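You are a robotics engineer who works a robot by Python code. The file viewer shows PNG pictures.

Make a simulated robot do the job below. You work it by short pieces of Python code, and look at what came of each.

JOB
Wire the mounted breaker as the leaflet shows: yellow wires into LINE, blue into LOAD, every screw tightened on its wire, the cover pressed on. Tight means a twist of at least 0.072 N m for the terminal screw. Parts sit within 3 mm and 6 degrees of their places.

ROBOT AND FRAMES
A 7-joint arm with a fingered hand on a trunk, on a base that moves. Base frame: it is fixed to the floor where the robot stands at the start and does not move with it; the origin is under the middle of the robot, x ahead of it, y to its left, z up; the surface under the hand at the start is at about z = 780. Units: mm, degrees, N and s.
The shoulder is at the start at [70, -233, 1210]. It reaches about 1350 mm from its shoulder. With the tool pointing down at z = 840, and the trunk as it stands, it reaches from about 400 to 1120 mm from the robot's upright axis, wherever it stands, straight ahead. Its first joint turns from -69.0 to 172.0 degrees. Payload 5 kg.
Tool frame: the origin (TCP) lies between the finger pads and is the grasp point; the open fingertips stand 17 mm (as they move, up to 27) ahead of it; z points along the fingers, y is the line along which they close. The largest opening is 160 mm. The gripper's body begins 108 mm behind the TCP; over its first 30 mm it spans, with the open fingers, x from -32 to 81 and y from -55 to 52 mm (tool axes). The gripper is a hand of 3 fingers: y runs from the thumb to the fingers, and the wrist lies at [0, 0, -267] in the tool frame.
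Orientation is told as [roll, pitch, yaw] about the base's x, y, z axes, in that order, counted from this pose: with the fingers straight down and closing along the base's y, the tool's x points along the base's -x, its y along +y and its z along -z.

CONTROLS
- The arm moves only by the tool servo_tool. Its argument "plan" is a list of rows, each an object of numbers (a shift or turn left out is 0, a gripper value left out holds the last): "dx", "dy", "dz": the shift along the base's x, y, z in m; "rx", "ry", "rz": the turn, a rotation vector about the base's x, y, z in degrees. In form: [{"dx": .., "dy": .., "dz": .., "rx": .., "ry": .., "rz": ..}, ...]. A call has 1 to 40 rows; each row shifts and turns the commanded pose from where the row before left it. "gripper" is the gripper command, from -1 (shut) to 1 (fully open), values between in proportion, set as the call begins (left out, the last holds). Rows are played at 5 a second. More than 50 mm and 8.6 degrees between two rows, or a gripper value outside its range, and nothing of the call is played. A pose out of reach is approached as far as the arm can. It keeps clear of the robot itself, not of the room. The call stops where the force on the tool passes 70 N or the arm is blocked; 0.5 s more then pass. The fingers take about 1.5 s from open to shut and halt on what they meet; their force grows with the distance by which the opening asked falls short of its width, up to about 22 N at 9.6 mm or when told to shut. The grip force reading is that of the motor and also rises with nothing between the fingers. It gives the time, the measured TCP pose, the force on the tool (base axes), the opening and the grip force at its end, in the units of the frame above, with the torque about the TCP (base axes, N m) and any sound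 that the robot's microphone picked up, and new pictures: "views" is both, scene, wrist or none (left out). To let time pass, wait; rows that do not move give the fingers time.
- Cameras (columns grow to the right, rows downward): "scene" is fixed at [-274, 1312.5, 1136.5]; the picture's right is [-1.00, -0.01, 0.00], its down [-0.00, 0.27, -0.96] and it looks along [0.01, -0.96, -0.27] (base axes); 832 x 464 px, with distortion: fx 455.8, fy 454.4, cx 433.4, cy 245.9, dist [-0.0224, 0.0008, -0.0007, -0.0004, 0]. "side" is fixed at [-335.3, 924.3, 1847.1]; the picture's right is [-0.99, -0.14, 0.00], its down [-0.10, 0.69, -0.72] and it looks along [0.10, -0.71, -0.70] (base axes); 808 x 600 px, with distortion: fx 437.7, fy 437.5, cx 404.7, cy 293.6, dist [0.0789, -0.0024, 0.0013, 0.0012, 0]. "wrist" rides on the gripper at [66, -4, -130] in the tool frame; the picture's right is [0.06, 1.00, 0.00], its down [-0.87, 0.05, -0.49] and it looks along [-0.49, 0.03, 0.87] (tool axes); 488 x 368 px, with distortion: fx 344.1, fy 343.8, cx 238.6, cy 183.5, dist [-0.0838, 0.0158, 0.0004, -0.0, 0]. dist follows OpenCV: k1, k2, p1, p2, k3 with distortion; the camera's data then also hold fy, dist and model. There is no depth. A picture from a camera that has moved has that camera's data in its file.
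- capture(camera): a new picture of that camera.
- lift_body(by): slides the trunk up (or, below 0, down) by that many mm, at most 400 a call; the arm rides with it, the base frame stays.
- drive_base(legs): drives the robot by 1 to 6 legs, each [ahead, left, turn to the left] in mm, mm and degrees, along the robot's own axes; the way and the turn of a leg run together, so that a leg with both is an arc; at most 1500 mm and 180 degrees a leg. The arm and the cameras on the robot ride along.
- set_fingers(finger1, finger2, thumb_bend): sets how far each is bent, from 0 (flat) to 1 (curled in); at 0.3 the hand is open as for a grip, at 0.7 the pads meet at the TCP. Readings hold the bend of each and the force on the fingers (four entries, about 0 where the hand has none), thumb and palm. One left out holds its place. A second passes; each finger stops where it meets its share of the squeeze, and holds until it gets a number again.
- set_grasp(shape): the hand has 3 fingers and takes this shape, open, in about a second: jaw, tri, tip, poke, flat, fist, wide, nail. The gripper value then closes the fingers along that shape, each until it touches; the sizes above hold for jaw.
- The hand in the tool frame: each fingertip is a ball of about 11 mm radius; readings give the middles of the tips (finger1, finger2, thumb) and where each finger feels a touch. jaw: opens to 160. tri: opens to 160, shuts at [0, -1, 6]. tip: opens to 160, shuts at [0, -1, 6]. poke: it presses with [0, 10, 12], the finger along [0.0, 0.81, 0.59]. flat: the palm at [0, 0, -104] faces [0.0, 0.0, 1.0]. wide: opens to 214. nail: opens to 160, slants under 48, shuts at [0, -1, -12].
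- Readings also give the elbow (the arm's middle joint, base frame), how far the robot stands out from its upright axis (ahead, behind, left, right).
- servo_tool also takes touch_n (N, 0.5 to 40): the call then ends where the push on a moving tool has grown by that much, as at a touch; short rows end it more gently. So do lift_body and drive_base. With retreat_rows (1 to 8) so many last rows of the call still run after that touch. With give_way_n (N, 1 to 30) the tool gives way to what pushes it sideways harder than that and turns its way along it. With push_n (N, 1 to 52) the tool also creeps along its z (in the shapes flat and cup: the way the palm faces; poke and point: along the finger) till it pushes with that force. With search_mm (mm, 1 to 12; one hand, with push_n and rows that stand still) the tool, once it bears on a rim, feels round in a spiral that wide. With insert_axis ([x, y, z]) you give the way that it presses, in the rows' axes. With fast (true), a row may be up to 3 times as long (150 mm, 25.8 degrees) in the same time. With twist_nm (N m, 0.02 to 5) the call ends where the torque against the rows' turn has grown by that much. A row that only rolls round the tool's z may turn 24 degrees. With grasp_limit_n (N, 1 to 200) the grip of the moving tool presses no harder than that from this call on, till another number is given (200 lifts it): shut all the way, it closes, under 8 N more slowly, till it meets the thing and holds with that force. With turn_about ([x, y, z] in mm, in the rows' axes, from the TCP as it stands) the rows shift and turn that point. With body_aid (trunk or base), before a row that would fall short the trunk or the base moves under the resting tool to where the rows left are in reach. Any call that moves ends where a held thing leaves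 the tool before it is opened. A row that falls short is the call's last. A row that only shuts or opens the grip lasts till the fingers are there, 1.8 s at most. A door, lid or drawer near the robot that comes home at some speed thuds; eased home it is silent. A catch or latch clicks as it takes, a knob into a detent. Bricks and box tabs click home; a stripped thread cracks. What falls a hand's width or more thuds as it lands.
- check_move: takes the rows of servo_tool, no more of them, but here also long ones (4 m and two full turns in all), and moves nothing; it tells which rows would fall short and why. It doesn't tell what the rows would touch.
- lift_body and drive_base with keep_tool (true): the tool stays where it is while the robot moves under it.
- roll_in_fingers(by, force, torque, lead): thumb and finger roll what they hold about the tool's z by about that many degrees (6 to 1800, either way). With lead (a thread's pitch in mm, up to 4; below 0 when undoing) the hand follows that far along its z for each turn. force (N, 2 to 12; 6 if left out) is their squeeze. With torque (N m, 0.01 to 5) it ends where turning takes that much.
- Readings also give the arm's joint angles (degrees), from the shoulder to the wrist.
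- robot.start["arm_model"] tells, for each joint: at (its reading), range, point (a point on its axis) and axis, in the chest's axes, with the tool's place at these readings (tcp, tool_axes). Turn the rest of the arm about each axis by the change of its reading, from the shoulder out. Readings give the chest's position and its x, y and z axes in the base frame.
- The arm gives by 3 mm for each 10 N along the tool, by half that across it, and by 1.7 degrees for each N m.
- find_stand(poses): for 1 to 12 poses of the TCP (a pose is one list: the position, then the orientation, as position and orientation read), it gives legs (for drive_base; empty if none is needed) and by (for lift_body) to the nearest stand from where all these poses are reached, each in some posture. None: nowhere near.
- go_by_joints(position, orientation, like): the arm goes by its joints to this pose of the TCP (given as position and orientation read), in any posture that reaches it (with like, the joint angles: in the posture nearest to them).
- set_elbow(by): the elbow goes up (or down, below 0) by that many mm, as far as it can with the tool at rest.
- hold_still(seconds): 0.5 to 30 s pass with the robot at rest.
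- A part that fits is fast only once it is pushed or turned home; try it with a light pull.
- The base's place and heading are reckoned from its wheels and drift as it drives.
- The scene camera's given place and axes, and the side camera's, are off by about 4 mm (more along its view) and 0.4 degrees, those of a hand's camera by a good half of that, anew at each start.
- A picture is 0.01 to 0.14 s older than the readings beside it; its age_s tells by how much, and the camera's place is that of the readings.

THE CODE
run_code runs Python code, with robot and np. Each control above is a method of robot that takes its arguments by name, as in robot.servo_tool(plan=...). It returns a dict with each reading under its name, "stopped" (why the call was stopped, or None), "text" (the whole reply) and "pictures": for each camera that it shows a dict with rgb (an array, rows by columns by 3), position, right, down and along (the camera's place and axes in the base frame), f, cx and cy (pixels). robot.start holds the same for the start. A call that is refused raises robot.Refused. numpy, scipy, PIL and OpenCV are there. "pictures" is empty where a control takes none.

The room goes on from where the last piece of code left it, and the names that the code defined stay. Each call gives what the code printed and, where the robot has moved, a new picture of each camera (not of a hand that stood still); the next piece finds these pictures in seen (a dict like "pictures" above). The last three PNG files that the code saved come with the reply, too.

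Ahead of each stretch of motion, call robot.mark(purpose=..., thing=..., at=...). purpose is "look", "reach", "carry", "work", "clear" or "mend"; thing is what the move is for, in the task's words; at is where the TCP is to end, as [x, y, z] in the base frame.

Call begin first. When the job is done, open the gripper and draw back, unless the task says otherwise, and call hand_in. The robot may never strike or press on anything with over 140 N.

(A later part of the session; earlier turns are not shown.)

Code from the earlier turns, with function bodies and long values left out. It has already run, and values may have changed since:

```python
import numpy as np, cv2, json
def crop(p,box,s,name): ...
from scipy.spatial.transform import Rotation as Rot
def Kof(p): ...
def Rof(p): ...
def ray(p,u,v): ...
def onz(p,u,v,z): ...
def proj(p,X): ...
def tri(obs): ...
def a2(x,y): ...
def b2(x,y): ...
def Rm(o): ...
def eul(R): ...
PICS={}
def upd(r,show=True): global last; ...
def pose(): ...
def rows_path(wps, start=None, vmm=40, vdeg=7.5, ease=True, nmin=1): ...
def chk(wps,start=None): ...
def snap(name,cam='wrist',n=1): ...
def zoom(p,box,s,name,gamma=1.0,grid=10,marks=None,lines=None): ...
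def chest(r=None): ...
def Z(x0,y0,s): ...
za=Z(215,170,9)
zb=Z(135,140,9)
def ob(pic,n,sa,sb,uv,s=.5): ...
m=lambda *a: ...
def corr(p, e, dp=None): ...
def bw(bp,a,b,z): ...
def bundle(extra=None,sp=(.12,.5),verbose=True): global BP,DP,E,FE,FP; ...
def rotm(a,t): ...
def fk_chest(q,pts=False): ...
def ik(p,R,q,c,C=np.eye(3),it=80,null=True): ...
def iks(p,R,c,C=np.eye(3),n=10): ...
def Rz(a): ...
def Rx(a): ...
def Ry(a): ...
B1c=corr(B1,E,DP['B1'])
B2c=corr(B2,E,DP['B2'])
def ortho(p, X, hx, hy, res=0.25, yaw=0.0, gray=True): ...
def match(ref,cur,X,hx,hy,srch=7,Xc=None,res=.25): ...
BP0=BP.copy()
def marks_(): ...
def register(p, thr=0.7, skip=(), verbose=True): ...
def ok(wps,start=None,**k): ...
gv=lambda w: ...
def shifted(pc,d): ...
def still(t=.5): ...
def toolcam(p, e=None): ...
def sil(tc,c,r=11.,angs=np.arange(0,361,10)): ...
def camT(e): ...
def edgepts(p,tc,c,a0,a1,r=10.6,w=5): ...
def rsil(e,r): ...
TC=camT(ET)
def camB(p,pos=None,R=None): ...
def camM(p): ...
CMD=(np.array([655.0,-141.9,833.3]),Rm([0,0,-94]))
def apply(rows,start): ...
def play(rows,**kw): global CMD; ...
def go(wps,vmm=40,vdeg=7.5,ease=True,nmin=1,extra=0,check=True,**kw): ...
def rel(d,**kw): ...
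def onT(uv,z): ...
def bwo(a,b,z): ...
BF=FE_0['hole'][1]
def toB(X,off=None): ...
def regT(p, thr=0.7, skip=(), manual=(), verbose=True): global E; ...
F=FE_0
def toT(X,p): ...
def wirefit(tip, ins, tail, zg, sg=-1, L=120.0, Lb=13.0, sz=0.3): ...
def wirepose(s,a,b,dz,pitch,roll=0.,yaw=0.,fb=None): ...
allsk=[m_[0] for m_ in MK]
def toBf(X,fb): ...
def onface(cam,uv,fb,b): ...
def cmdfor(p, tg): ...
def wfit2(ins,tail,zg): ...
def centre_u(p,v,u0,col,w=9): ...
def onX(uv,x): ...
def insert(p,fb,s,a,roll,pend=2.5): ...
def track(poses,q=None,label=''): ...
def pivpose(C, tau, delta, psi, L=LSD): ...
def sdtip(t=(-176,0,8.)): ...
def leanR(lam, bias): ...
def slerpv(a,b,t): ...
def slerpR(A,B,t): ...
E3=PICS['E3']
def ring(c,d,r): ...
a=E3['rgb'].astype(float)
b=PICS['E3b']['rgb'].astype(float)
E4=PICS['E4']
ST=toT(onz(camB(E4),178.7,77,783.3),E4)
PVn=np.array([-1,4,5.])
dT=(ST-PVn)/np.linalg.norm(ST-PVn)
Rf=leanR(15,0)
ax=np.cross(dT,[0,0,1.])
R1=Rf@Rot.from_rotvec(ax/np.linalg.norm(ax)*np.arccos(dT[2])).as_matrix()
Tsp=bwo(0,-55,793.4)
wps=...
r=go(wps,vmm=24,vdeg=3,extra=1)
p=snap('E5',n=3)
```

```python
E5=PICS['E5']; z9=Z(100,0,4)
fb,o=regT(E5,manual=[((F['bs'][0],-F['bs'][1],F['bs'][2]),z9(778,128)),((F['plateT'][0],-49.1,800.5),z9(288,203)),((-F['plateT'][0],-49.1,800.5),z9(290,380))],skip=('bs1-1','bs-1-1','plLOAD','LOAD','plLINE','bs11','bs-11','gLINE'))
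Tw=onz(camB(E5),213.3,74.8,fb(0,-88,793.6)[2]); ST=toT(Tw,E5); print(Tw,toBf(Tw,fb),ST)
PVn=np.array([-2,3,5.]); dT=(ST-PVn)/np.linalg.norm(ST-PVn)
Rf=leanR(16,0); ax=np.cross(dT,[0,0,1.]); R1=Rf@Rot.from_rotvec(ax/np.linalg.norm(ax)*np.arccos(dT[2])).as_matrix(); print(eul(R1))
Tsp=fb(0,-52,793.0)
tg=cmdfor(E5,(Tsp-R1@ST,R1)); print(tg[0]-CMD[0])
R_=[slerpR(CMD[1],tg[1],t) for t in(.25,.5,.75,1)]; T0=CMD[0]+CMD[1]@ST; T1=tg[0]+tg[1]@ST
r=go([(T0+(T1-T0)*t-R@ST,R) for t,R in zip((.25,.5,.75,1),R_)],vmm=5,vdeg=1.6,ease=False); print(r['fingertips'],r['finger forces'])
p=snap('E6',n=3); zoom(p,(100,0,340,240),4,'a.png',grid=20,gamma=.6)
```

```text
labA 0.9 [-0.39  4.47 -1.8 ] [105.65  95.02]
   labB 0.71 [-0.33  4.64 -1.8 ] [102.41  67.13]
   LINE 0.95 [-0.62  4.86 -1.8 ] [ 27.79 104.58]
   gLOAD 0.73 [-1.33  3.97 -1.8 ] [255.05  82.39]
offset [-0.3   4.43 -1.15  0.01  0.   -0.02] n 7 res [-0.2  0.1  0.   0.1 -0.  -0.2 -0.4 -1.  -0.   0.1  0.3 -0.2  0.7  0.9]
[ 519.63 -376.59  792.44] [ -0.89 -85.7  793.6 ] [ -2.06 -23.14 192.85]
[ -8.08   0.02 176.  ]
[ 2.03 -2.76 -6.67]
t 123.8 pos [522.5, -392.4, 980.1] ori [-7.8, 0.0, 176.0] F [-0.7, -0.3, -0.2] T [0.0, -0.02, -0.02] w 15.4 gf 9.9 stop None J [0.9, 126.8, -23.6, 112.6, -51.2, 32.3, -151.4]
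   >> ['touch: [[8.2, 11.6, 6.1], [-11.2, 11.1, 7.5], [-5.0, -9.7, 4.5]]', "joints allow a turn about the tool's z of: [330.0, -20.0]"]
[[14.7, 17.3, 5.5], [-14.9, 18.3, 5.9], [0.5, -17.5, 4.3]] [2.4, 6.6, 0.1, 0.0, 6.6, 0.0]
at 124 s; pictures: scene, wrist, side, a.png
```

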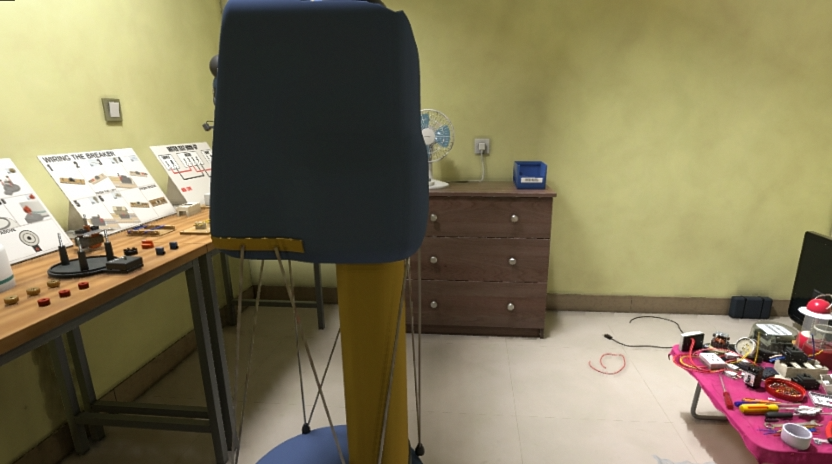

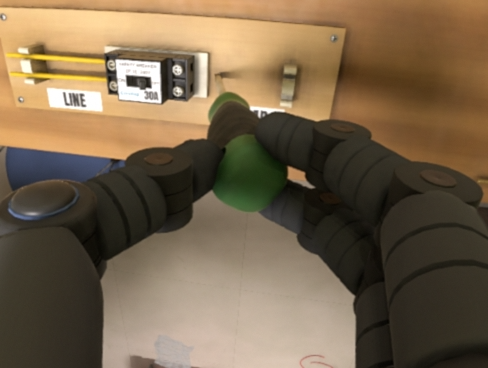

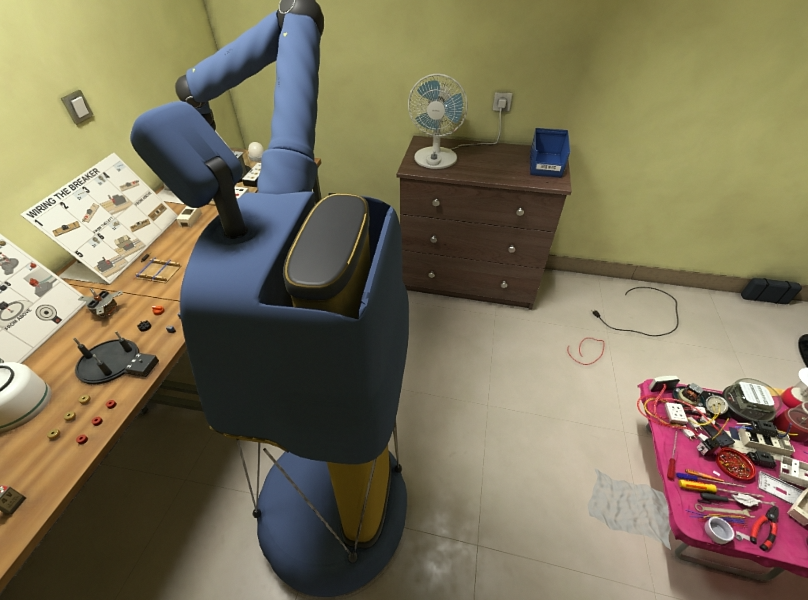

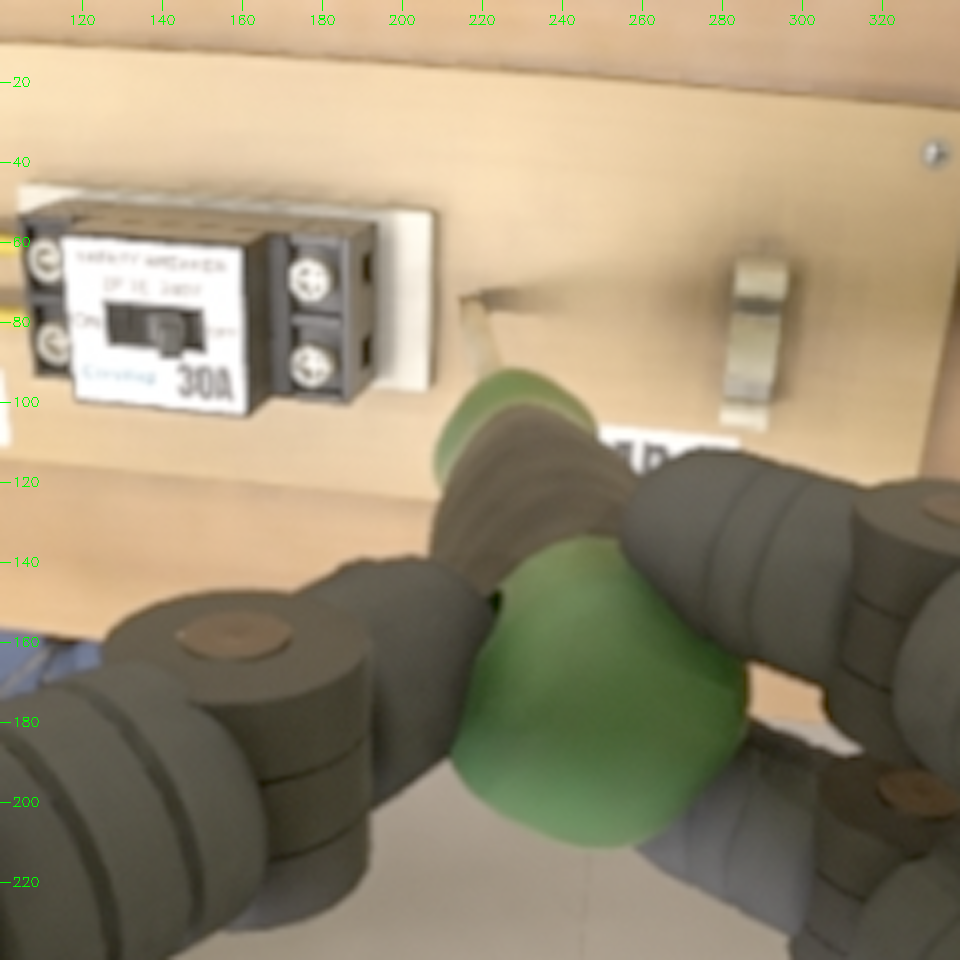

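```python
E6=PICS['E6']
fb,o=regT(E6,manual=[((F['bs'][0],-F['bs'][1],F['bs'][2]),z9(934,152)),((F['plateT'][0],-49.1,800.5),z9(432,212)),((-F['plateT'][0],-49.1,800.5),z9(428,390))],skip=('bs1-1','bs-1-1','plLOAD','LOAD','plLINE','bs11','bs-11','gLINE'),verbose=False); print(o)
Tw=onz(camB(E6),217.3,75.2,fb(0,-58,793.6)[2]); print(toBf(Tw,fb),toT(Tw,E6))
Tsp=fb(toBf(Tw,fb)[0],-51.5,793.2); dd=Tsp-Tw; print(dd)
ref=(E6['tcp'].copy(),Rm(E6['ori']),CMD[0].copy(),CMD[1].copy())
r=rel([dd[0],dd[1],-.5],vmm=2.5,ease=False)
def cm(tg): return ref[2]+(tg[0]-ref[0]), tg[1]@ref[1].T@ref[3]
Rf=leanR(13,0); uf=-Rf[:,2]; fin=cm((Tsp+uf*165-Rf@np.array([0,2.,0]),Rf)); print(fin[0]-CMD[0])
r=go([fin],vmm=6,vdeg=2,ease=False,gripper=gv(33),extra=1); print(r['fingertips'],r['finger forces'])
p=snap('E7',n=3); zoom(p,(120,20,360,260),4,'a.png',grid=20,gamma=.6)
```

```text
[ 0.61  5.85 -1.89  0.07 -0.01  0.03]
[ -0.05 -57.31 793.6 ] [ -2.22 -19.46 192.89]
[ 0.41  5.8  -0.39]
t 124.8 pos [522.1, -388.2, 980.5] ori [-7.6, 0.1, 175.9] F [0.1, -0.8, 1.9] T [-0.09, 0.03, 0.02] w 14.7 gf 9.8 stop None J [0.8, 126.8, -23.2, 113.2, -51.2, 32.0, -150.7]
   >> ['touch: [[7.4, 12.9, 10.7], [-10.8, 12.5, 7.8], [-5.3, -9.8, 4.7]]', "joints allow a turn about the tool's z of: [330.0, -20.0]"]
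[ -1.49  10.42 -27.13]
t 126.4 pos [521.6, -387.1, 972.7] ori [-9.9, 0.0, 176.3] F [1.1, -10.6, 16.7] T [-0.18, 0.26, 0.02] w 44.7 gf 0.1 stop None J [0.5, 125.5, -23.5, 112.0, -50.7, 33.3, -151.8]
   >> ['touch: [[10.1, 35.8, 14.2], [-10.6, 33.4, 3.5], -]', "joints allow a turn about the tool's z of: [330.0, -20.0]"]
   (commanded pose taken from the reading; off by [  0.7   7.6 -21. ] )
[[16.2, 40.6, 8.5], [-14.7, 40.7, 5.0], [0.0, -28.6, 4.3]] [3.5, 0.6, 0.1, 0.1, 0.0, 0.1]
at 127 s; pictures: scene, wrist, side, a.png
```

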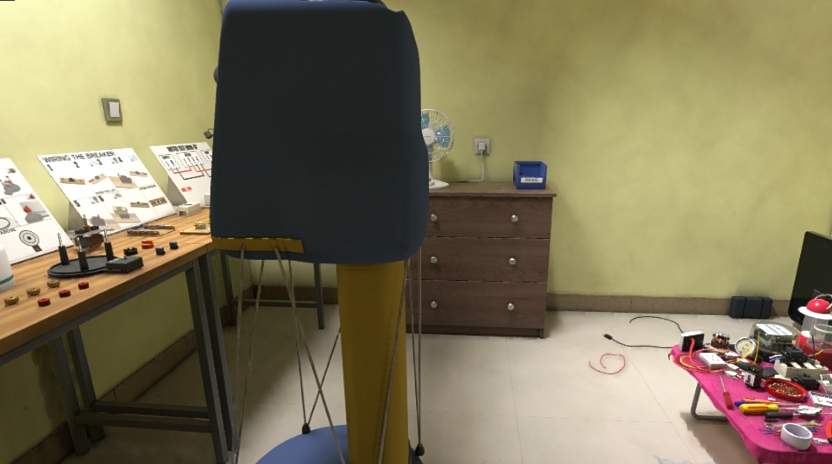

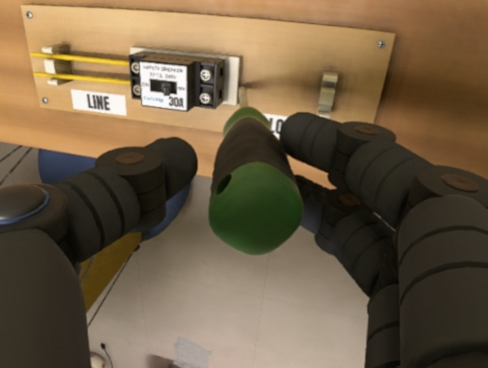

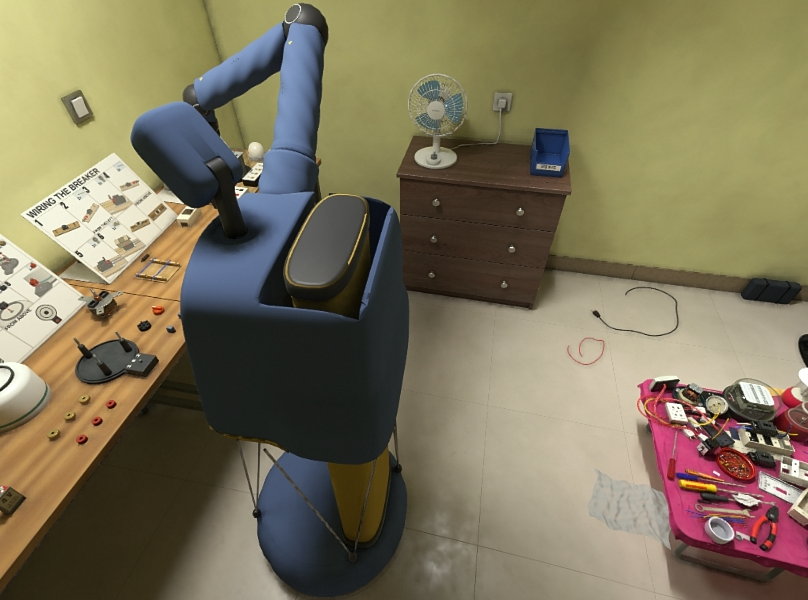

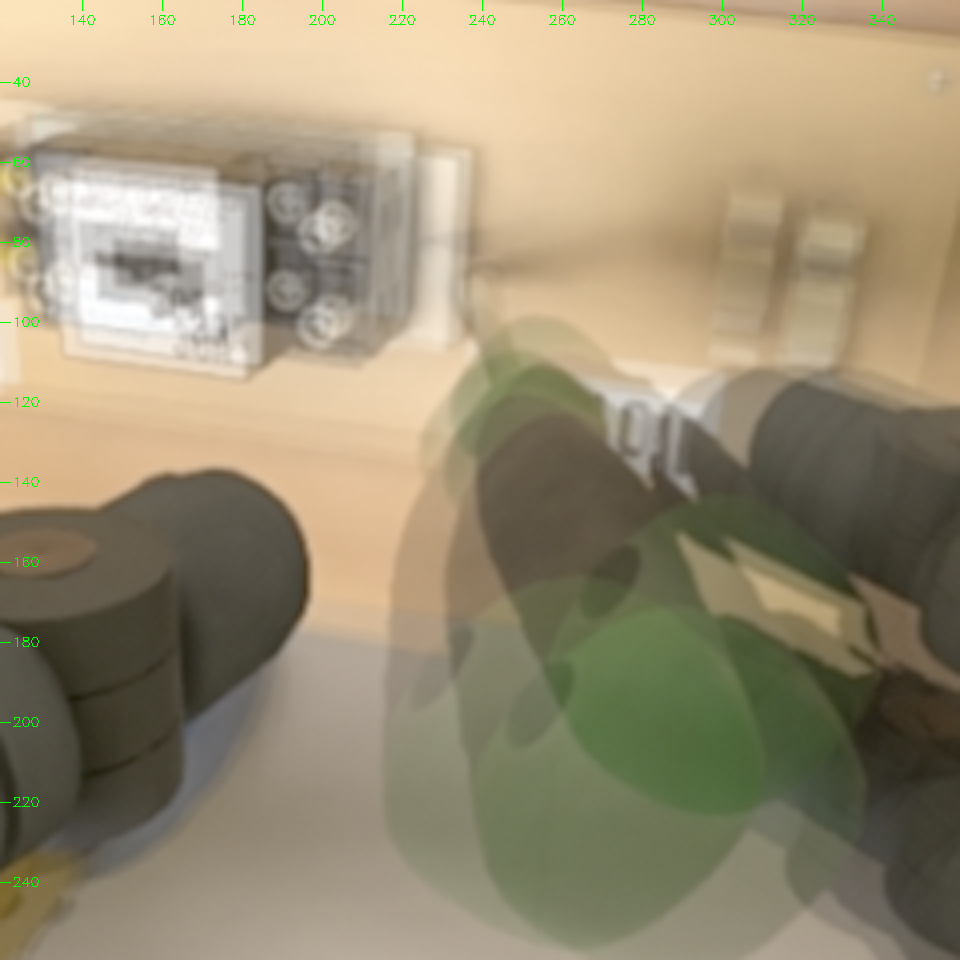

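```python
CMD=fin
p=snap('E7',n=3); print(p['position']); zoom(p,(120,20,360,280),4,'a.png',grid=20,gamma=.6)
```

```text
[ 584.4 -407.6 1078.9]
at 127 s; pictures: a.png
```

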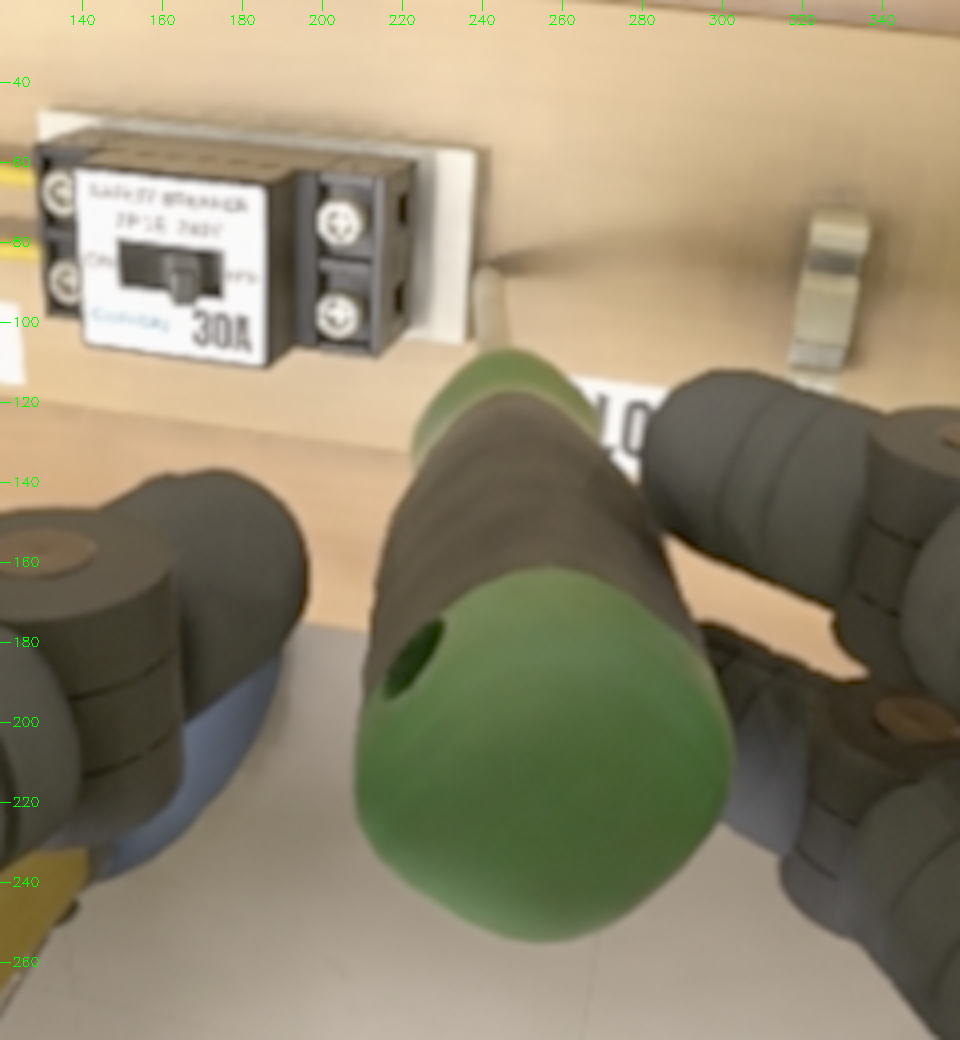

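```python
r=play([dict(dx=0.)]*3,gripper=-1,grasp_limit_n=16); print(r['fingertips'],r['finger forces'])
p=snap('E8',n=4); zoom(p,(120,20,360,280),4,'a.png',grid=20,gamma=.6); za_=zoom(p,(190,50,270,120),12,'b.png',gamma=.8)
```

```text
t 128.8 pos [520.4, -377.4, 952.7] ori [-13.1, 0.1, 176.1] F [0.2, 0.2, 0.1] T [-0.01, 0.02, 0.01] w 23.1 gf 11.6 stop None J [1.4, 123.4, -25.0, 112.2, -49.5, 34.0, -151.7]
   >> ['mean force: [-0.05, -0.02, 0.12]', 'touch: [[7.9, 15.0, 5.8], [-11.0, 13.7, 5.9], [-2.7, -14.5, 5.4]]', "joints allow a turn about the tool's z of: [330.0, -20.0]"]
[[14.7, 21.1, 5.9], [-15.1, 21.6, 5.6], [0.0, -24.1, 5.2]] [3.5, 5.7, 0.0, 0.0, 9.2, 0.0]
at 129 s; pictures: scene, wrist, side, a.png, b.png
```

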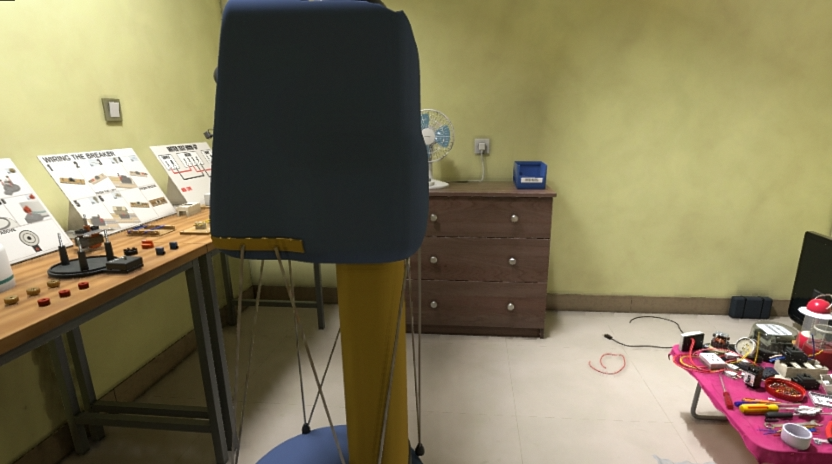

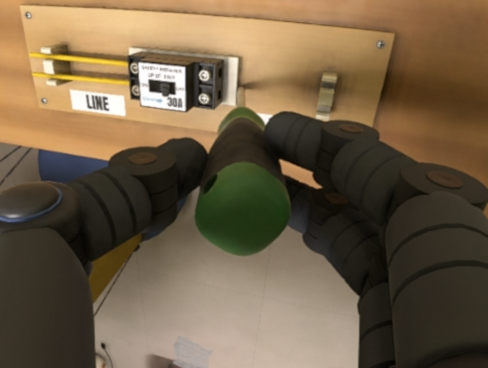

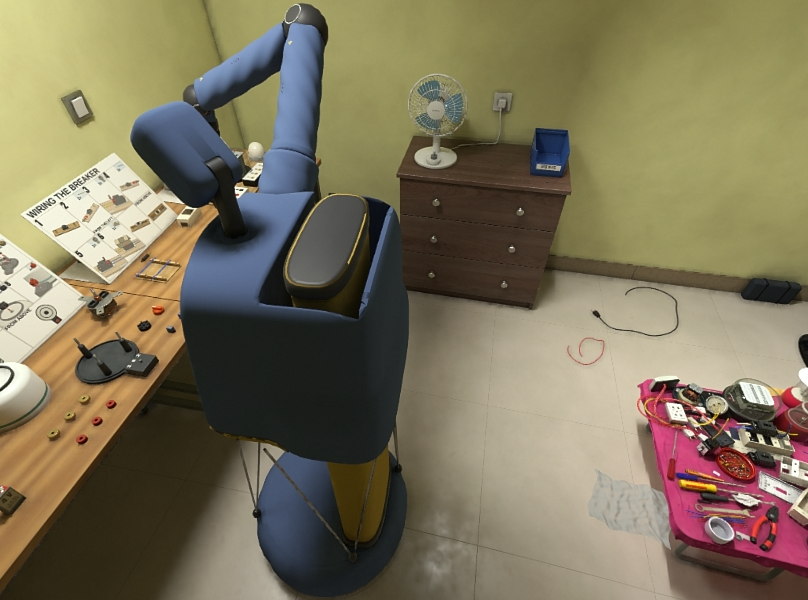

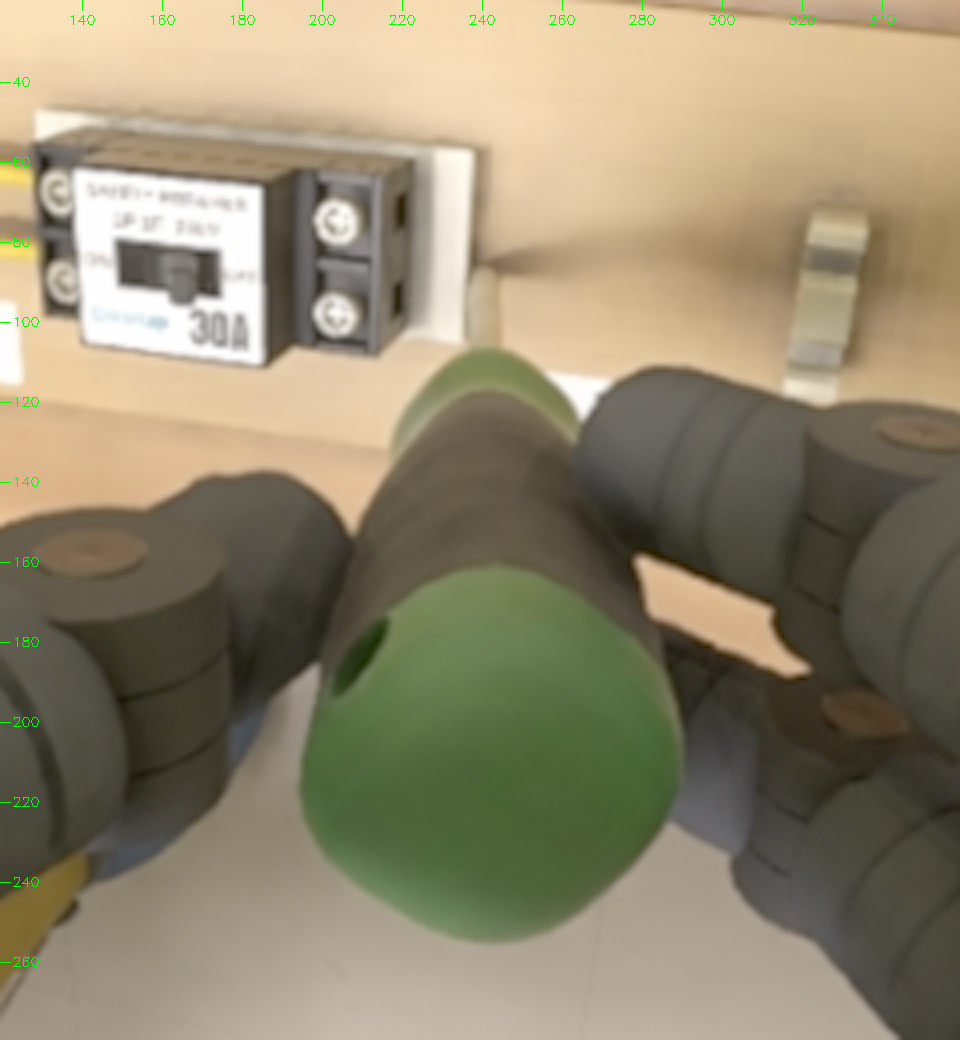

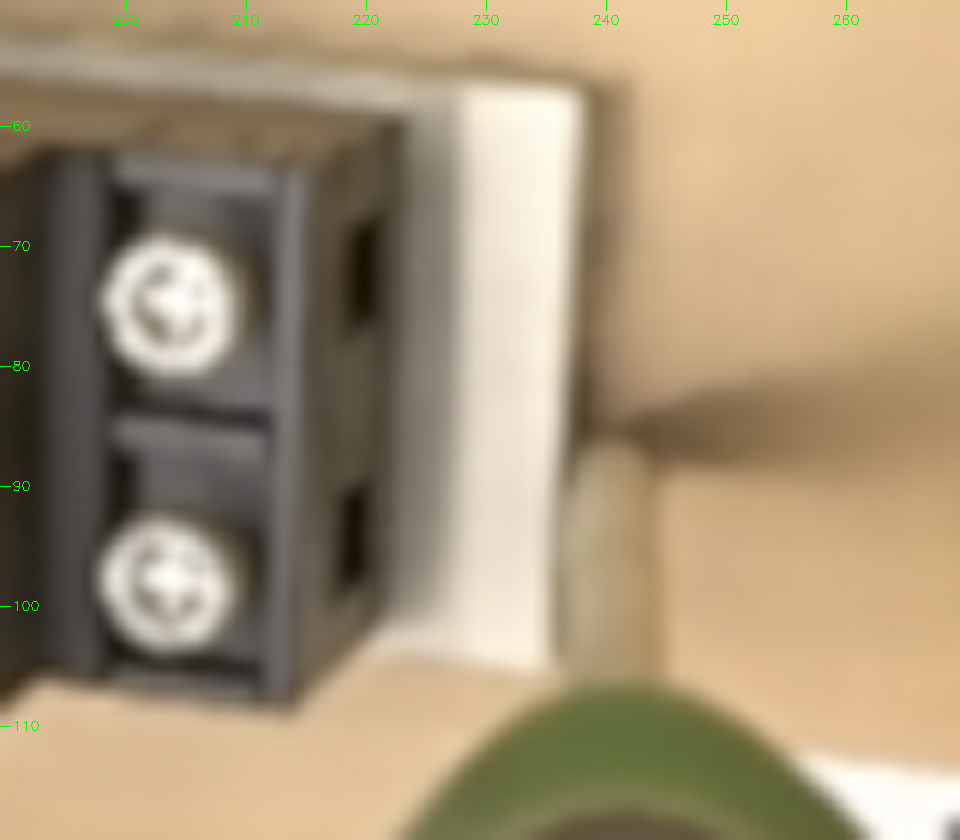

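```python
E8=PICS['E8']; z10=Z(120,20,4); z11=Z(190,50,12)
man=[((F['plateT'][0],-49.1,800.5),z11(585,88)),((-F['plateT'][0],-49.1,800.5),z11(553,675)),((F['plateT'][0],49.1,800.5),z10(37,110)),((17,19.23,840.27),z10(73,167)),((17,-19.23,840.27),z10(264,184)),((-17,-19.23,840.27),z10(263,364)),((-17,19.23,840.27),z10(83,344))]
fb,o=regT(E8,manual=man,skip=('bs1-1','bs-1-1','plLOAD','LOAD','plLINE','bs11','bs-11'))
Tw=onz(camB(E8),240.6,85.8,fb(0,-52,792.9)[2]); ST=toT(Tw,E8); print('tip',toBf(Tw,fb),ST)
def rayB(cam,uv,fb):
    o_,d=ray(cam,*uv); A=toBf(o_,fb); B=toBf(o_+d,fb)-A; return A,B/np.linalg.norm(B)
RAYS=[]
def addray(cam,fb,uv,sa,sb):
    A,B=rayB(cam,uv,fb); S_=np.array([sa,sb,1.]); RAYS.append((A*S_,B*S_)); print(sa,sb,(A+B*(826.5-A[2])/B[2])*S_,(B*S_/-B[2]))
addray(camB(E8),fb,z11(170,305),1,-1); addray(camB(E8),fb,z11(164,585),-1,-1)
fb0=lambda a,b,z:bw(BP0,a,b,z)
addray(B1c,fb0,za(342,490),1,-1); addray(B1c,fb0,za(557,512),-1,-1); addray(B2c,fb0,zb(311,461),-1,1); addray(B2c,fb0,zb(535,493),1,1)
zj=Z(150,220,7); J2=PICS['J2']
fbj,_=regT(J2,manual=[((-F['brkB'][0],BF,F['brkB'][2]),zj(243,92)),((-F['shT'][0],BF,F['shT'][2]),zj(132,298)),((F['shT'][0],BF,F['shT'][2]),zj(672,392)),((-17,19.23,840.27),zj(68,688)),((17,19.23,840.27),zj(600,790)),((-5.3,126.8,816.2),Z(110,0,5)(462,245)),((5.3,126.8,816.2),Z(110,0,5)(625,258))],skip=allsk)
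addray(camB(J2),fbj,zj(252,448),-1,1); addray(camB(J2),fbj,zj(524,497),1,1)
A_=sum(np.eye(3)-np.outer(B,B) for A,B in RAYS); b_=sum((np.eye(3)-np.outer(B,B))@A for A,B in RAYS); print(np.linalg.solve(A_,b_))
```

```text
labA 0.87 [-0.11  4.44 -1.8 ] [162.14 100.77]
   labB 0.74 [-0.01  4.72 -1.8 ] [160.73  71.72]
   LINE 0.94 [-0.24  4.74 -1.8 ] [ 96.95 102.11]
   gLINE 0.74 [-0.21  4.55 -1.8 ] [47.94 67.02]
   gLOAD 0.81 [-4.22  4.64 -1.8 ] [324.38 103.8 ]
offset [-0.18  4.61 -2.3   0.04  0.04 -0.01] n 12 res [ 0.1 -0.1  0.5  0.1  0.3 -0.2  0.3 -0.1  0.6 -5.4 -0.   0.7 -0.4  0.1 -1.3 -0.1 -0.7 -0.1 -0.1  0.5  0.3  0.6 -0.3 -0.4]
tip [ -4.23 -51.01 792.9 ] [ -4.23   2.02 165.99]
1 -1 [  8.96  28.72 826.5 ] [-0.23 -0.32 -1.  ]
-1 -1 [  9.28  28.68 826.5 ] [ 0.3  -0.32 -1.  ]
1 -1 [  9.04  28.53 826.5 ] [-0.15 -0.73 -1.  ]
-1 -1 [  8.84  28.46 826.5 ] [ 0.23 -0.73 -1.  ]
-1 1 [  8.71  28.94 826.5 ] [ 0.14 -0.61 -1.  ]
1 1 [  9.09  29.08 826.5 ] [-0.06 -0.61 -1.  ]
offset [ 0.24  3.02 -1.14  0.06 -0.01  0.  ] n 7 res [-0.2  0.2  0.8 -0.1 -0.1 -0.5 -1.  -0.1  0.3  0.3  1.4  0.1 -0.9 -0. ]
-1 1 [  8.88  28.35 826.5 ] [ 0.32 -1.   -1.  ]
1 1 [  8.95  28.29 826.5 ] [-0.16 -1.   -1.  ]
[  8.95  28.81 826.75]
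at 129 s; pictures: none, as the robot has not moved
```

```python
SA,SB,SZ=9.,28.8,826.7; OFF=np.array([0.,4.5,-2.])
GC=np.array([-2.,2,5.5])
def sdR(psi):
    dT=(ST-GC)/np.linalg.norm(ST-GC); ax=np.cross(dT,[0,0,1.]); n=np.linalg.norm(ax)
    return Rm([0,0,psi])@(Rot.from_rotvec(ax/n*np.arccos(dT[2])).as_matrix() if n>1e-9 else np.eye(3))
def attip(X,R): return np.array(X)-R@ST,R
Rv=sdR(198)
wps=[attip(bwo(-2,-56,815),CMD[1]),attip(bwo(12,-46,856),slerpR(CMD[1],Rv,.45)),attip(bwo(22,0,864),slerpR(CMD[1],Rv,.9)),attip(bwo(11,31,850),Rv),attip(bwo(SA,SB,SZ+5),Rv)]
robot.mark(purpose='carry',thing='screwdriver to the far LINE screw',at=list(wps[-1][0]))
r=go(wps,vmm=16,vdeg=4,extra=2,grasp_limit_n=18); print(r['fingertips'],r['finger forces'])
p=snap('S1',n=5); zoom(p,(200,50,320,130),11,'a.png',gamma=.7,marks=[proj(TC,ST),proj(camB(p),bwo(SA,SB,SZ))]); zoom(p,(80,0,420,200),4,'b.png',grid=20)
```

```text
t 132.5 pos [538.2, -259.9, 995.2] ori [-0.1, 0.5, -161.7] F [-0.5, 0.5, -1.0] T [-0.01, 0.01, 0.01] w 22.4 gf 17.6 stop None J [-6.6, 133.6, -9.4, 126.2, -49.1, 24.2, -153.7]
   >> ['mean force: [-0.12, -0.26, -0.64]', 'touch: [[9.2, 15.0, 6.5], [-10.7, 15.0, 5.8], [-3.3, -14.0, 3.8]]', "joints allow a turn about the tool's z of: [330.0, -20.0]"]
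[[14.9, 20.1, 6.8], [-15.1, 21.6, 5.6], [0.3, -23.0, 3.7]] [6.6, 9.0, 0.0, 0.0, 14.6, 0.0]
at 132 s; pictures: scene, wrist, side, a.png, b.png
```

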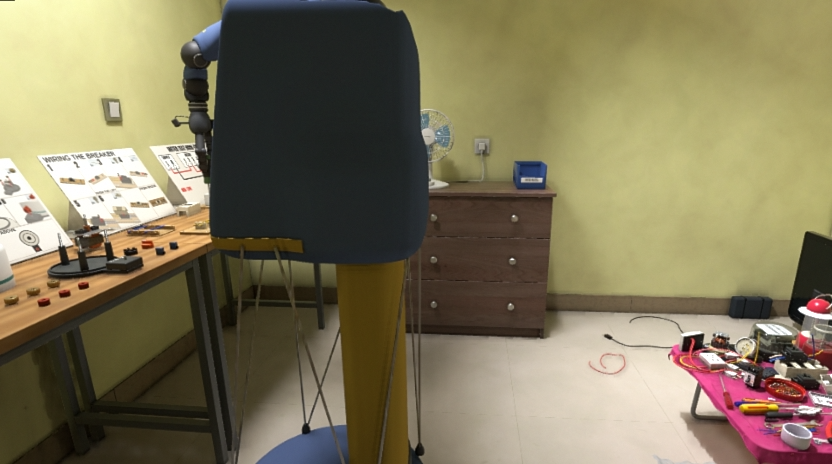

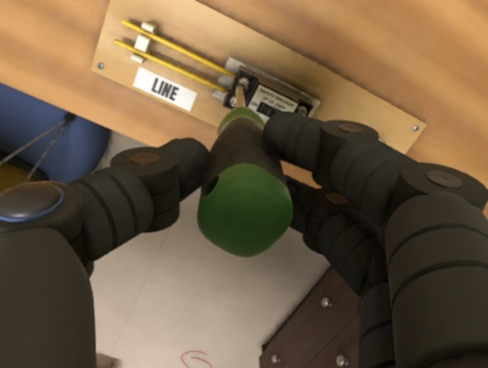

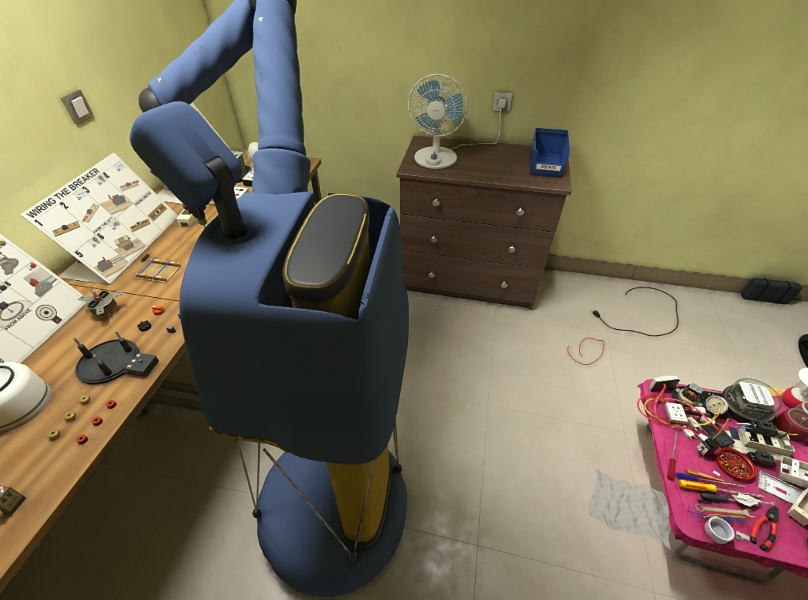

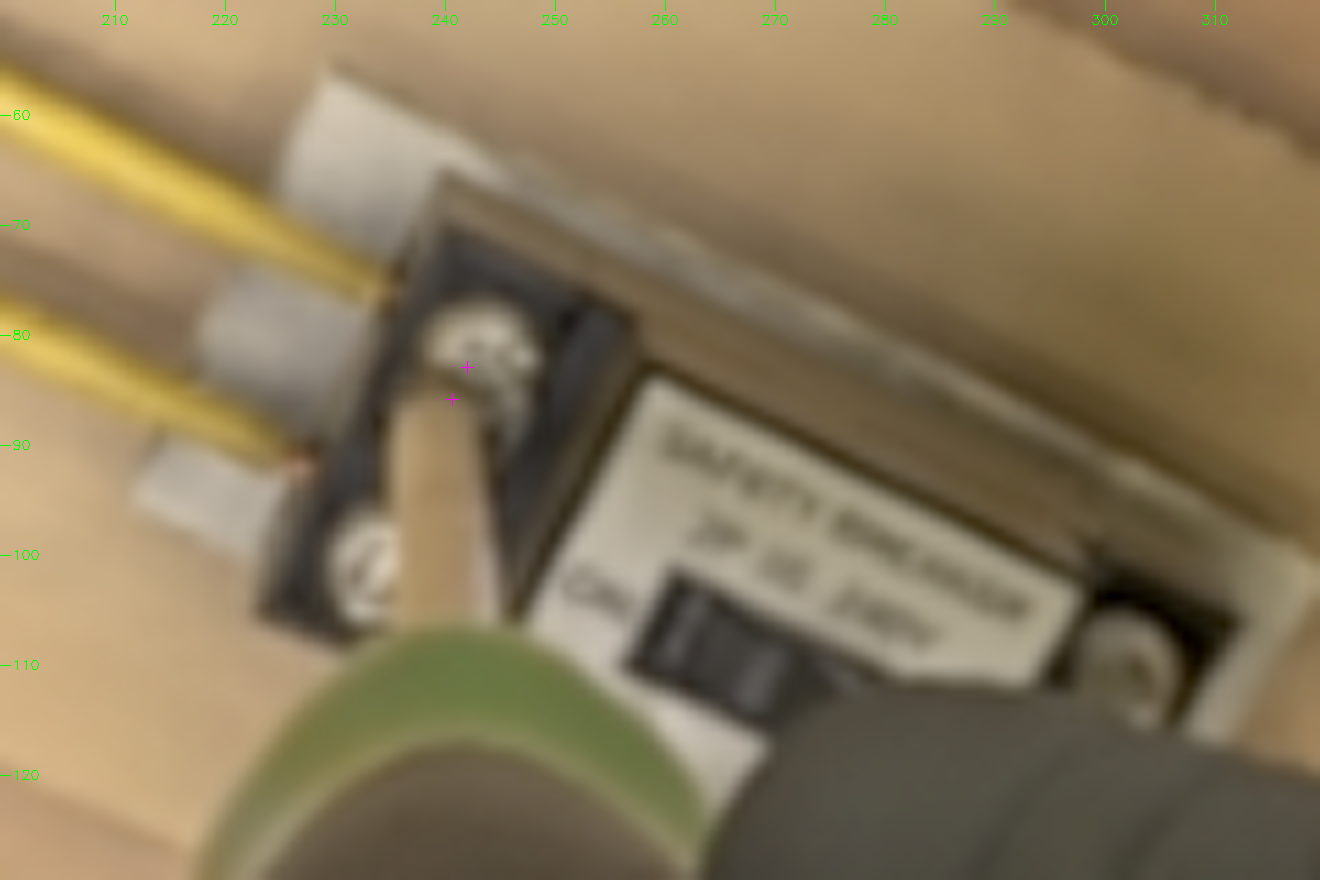

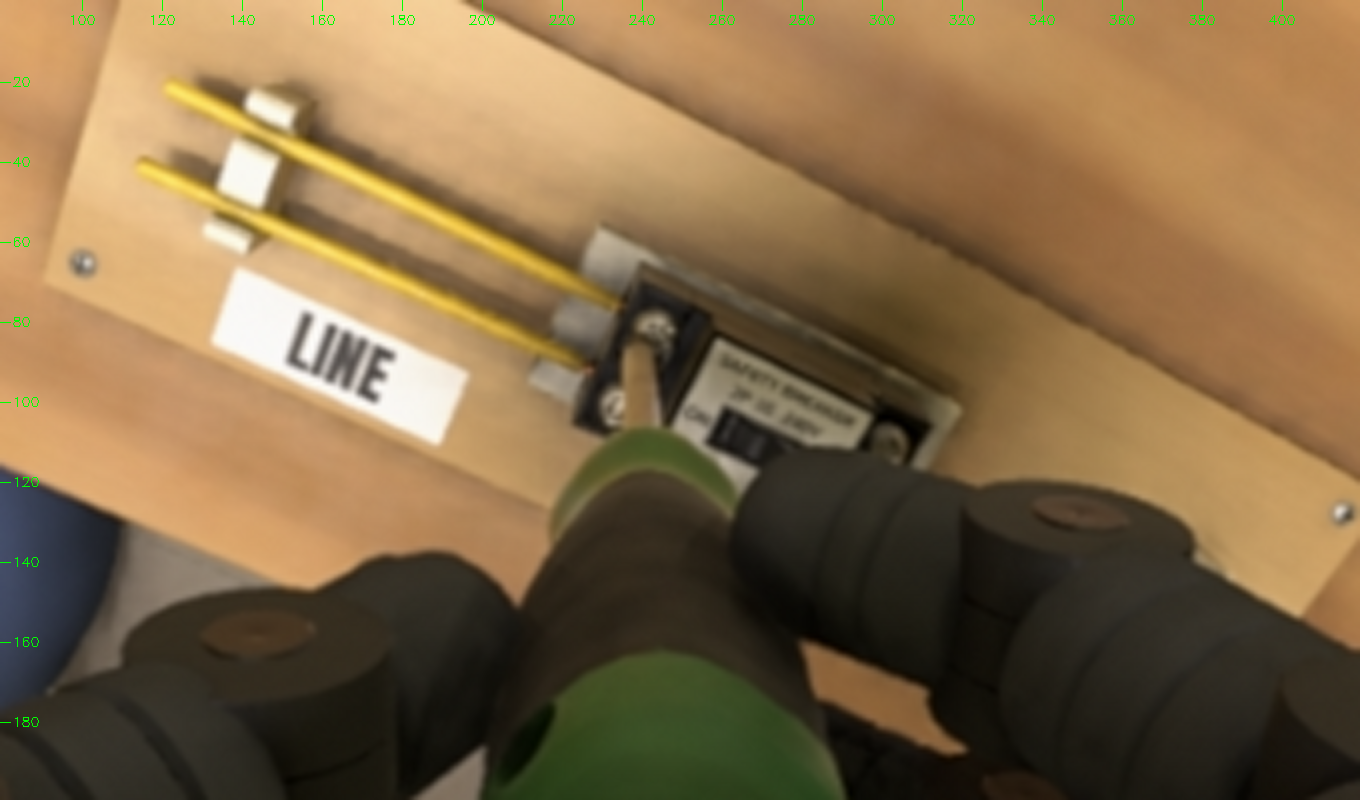

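```python
S1=PICS['S1']; ST=onT((239.4,84.9),166.); print(ST)
Xs=onz(camB(S1),243.4,82.6,SZ+OFF[2]); Xt=S1['tcp']+Rm(S1['ori'])@ST; print(Xs,Xt,Xs-Xt,toB(Xs))
d=Xs-Xt
robot.mark(purpose='work',thing='far LINE screw',at=list(CMD[0]+[d[0],d[1],-7]))
r=go([(CMD[0]+[d[0],d[1],-1],CMD[1]),(CMD[0]+[d[0],d[1],-13],CMD[1])],vmm=1.6,ease=False,touch_n=3); print(r['fingertips'],r['finger forces'],sdtip(ST))
p=snap('S2',n=5); zoom(p,(215,62,275,112),18,'a.png',gamma=.7)
```

```text
[ -3.52   0.95 166.  ]
[ 538.62 -264.03  824.7 ] [ 536.44 -261.17  829.17] [ 2.18 -2.86 -4.47] [  9.74  27.83 826.7 ]
t 134.7 pos [540.0, -260.4, 988.9] ori [0.0, 0.4, -161.7] F [-0.2, -0.5, -0.5] T [-0.03, -0.02, 0.0] w 22.4 gf 18.1 stop stopped in row 9: the force on the tool changed by as much as was asked; the commanded pose now lies on the row's line, as far along as the tool got J [-7.4, 133.3, -9.3, 125.8, -48.9, 23.6, -153.9]
   >> ['touch: [[8.5, 14.3, 6.2], [-11.6, 14.9, 5.7], [-3.4, -13.5, 3.5]]', "joints allow a turn about the tool's z of: [330.0, -20.0]", "stopped in row 9: the force on the tool changed by as much as was asked; the commanded pose now lies on the row's line, as far along as the tool got"]
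   (commanded pose taken from the reading; off by [ 1.3 -3.  -6.2] )
[[14.9, 20.1, 6.8], [-15.1, 21.6, 5.6], [0.3, -23.0, 3.7]] [6.8, 9.2, 0.0, 0.0, 14.6, 0.0] [ 538.06 -262.04  822.88]
at 135 s; pictures: scene, wrist, side, a.png
```

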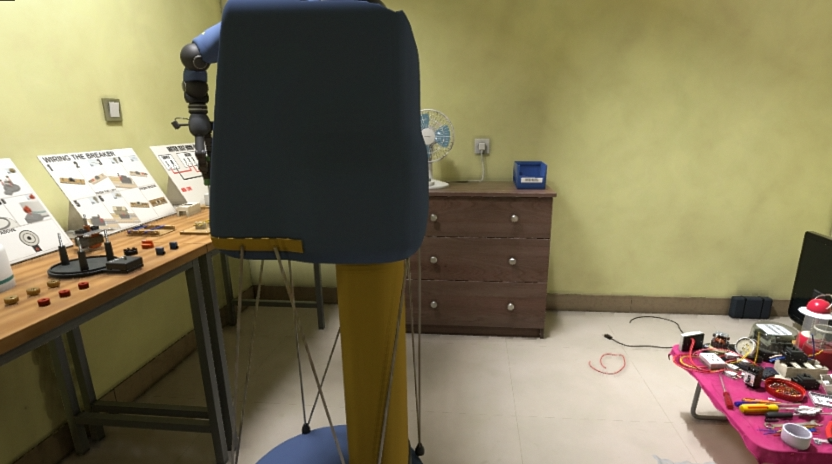

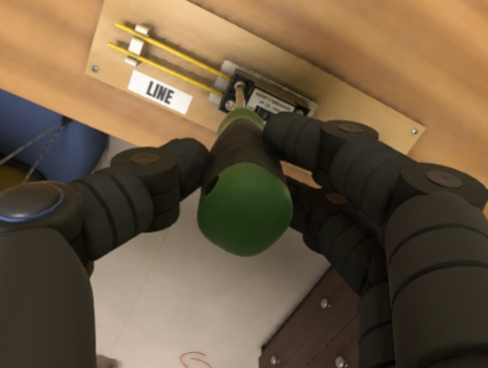

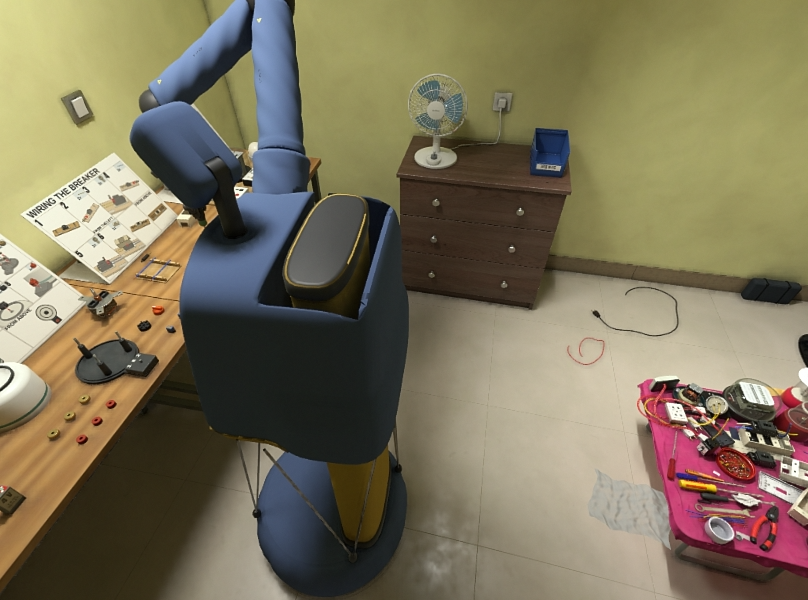

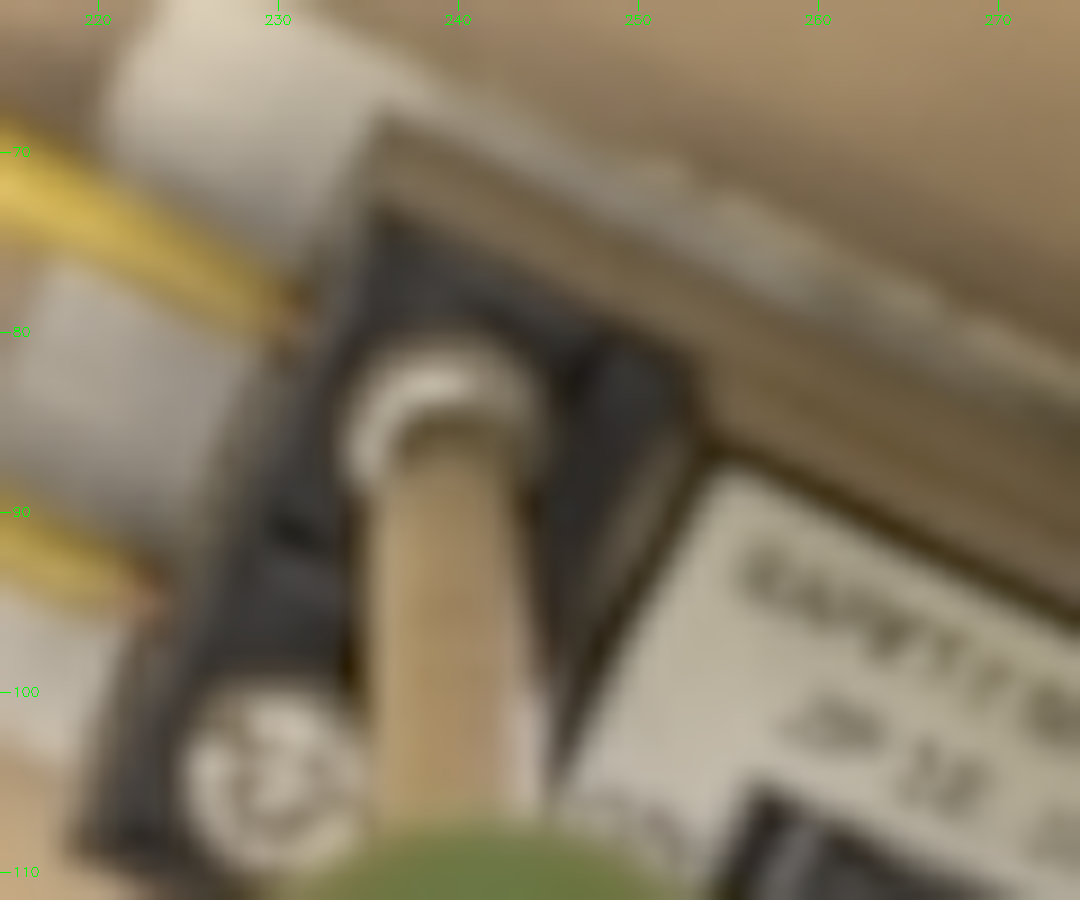

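```python
import inspect
import dis
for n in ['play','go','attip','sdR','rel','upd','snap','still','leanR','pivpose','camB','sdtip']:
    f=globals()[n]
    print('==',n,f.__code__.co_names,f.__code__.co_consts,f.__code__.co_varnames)
p=snap('sc0')
print(type(p), p.keys() if hasattr(p,'keys') else None)
zoom(p,(160,20,320,160),6,'a.png')
from PIL import Image
Image.fromarray(p['rgb']).resize((976,736)).save('b.png')
print(ST,GC,OFF,BP0)
```

```text
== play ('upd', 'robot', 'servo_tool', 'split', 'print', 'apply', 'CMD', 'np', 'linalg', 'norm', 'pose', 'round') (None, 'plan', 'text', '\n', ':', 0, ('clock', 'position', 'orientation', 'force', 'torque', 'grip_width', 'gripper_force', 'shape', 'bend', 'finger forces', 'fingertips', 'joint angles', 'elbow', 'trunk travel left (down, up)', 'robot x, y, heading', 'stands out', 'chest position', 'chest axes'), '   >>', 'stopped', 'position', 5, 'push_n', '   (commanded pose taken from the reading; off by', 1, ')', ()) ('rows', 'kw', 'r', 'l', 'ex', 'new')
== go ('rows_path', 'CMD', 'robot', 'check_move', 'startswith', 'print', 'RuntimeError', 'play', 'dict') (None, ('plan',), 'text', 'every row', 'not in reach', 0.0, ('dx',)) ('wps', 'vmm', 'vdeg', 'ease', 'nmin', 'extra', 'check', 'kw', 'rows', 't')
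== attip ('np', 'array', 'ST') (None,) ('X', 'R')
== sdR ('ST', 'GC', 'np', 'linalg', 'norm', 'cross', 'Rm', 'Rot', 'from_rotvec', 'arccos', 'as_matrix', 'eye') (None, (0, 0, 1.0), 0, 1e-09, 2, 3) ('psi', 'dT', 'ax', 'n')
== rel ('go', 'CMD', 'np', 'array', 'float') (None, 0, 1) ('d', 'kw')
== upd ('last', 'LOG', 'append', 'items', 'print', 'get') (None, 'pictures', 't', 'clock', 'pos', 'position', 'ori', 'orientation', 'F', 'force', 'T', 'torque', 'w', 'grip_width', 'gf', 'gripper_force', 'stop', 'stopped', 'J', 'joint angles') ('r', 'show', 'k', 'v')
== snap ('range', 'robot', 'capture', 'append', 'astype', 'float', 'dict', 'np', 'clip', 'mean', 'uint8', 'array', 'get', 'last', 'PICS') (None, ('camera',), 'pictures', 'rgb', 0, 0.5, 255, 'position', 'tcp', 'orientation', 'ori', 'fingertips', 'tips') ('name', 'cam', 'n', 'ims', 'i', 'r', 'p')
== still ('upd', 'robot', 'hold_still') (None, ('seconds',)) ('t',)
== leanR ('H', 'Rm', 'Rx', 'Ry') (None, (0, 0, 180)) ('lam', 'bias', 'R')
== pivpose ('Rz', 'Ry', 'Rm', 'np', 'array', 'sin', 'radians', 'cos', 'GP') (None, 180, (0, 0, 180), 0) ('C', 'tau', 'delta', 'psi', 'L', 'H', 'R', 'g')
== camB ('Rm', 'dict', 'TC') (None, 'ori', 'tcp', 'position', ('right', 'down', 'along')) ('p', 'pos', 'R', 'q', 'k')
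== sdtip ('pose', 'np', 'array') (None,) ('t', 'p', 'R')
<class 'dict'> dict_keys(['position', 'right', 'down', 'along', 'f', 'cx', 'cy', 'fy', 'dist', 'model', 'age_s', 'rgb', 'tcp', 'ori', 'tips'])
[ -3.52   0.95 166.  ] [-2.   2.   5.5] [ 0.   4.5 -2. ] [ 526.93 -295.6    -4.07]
at 135 s; pictures: a.png, b.png
```

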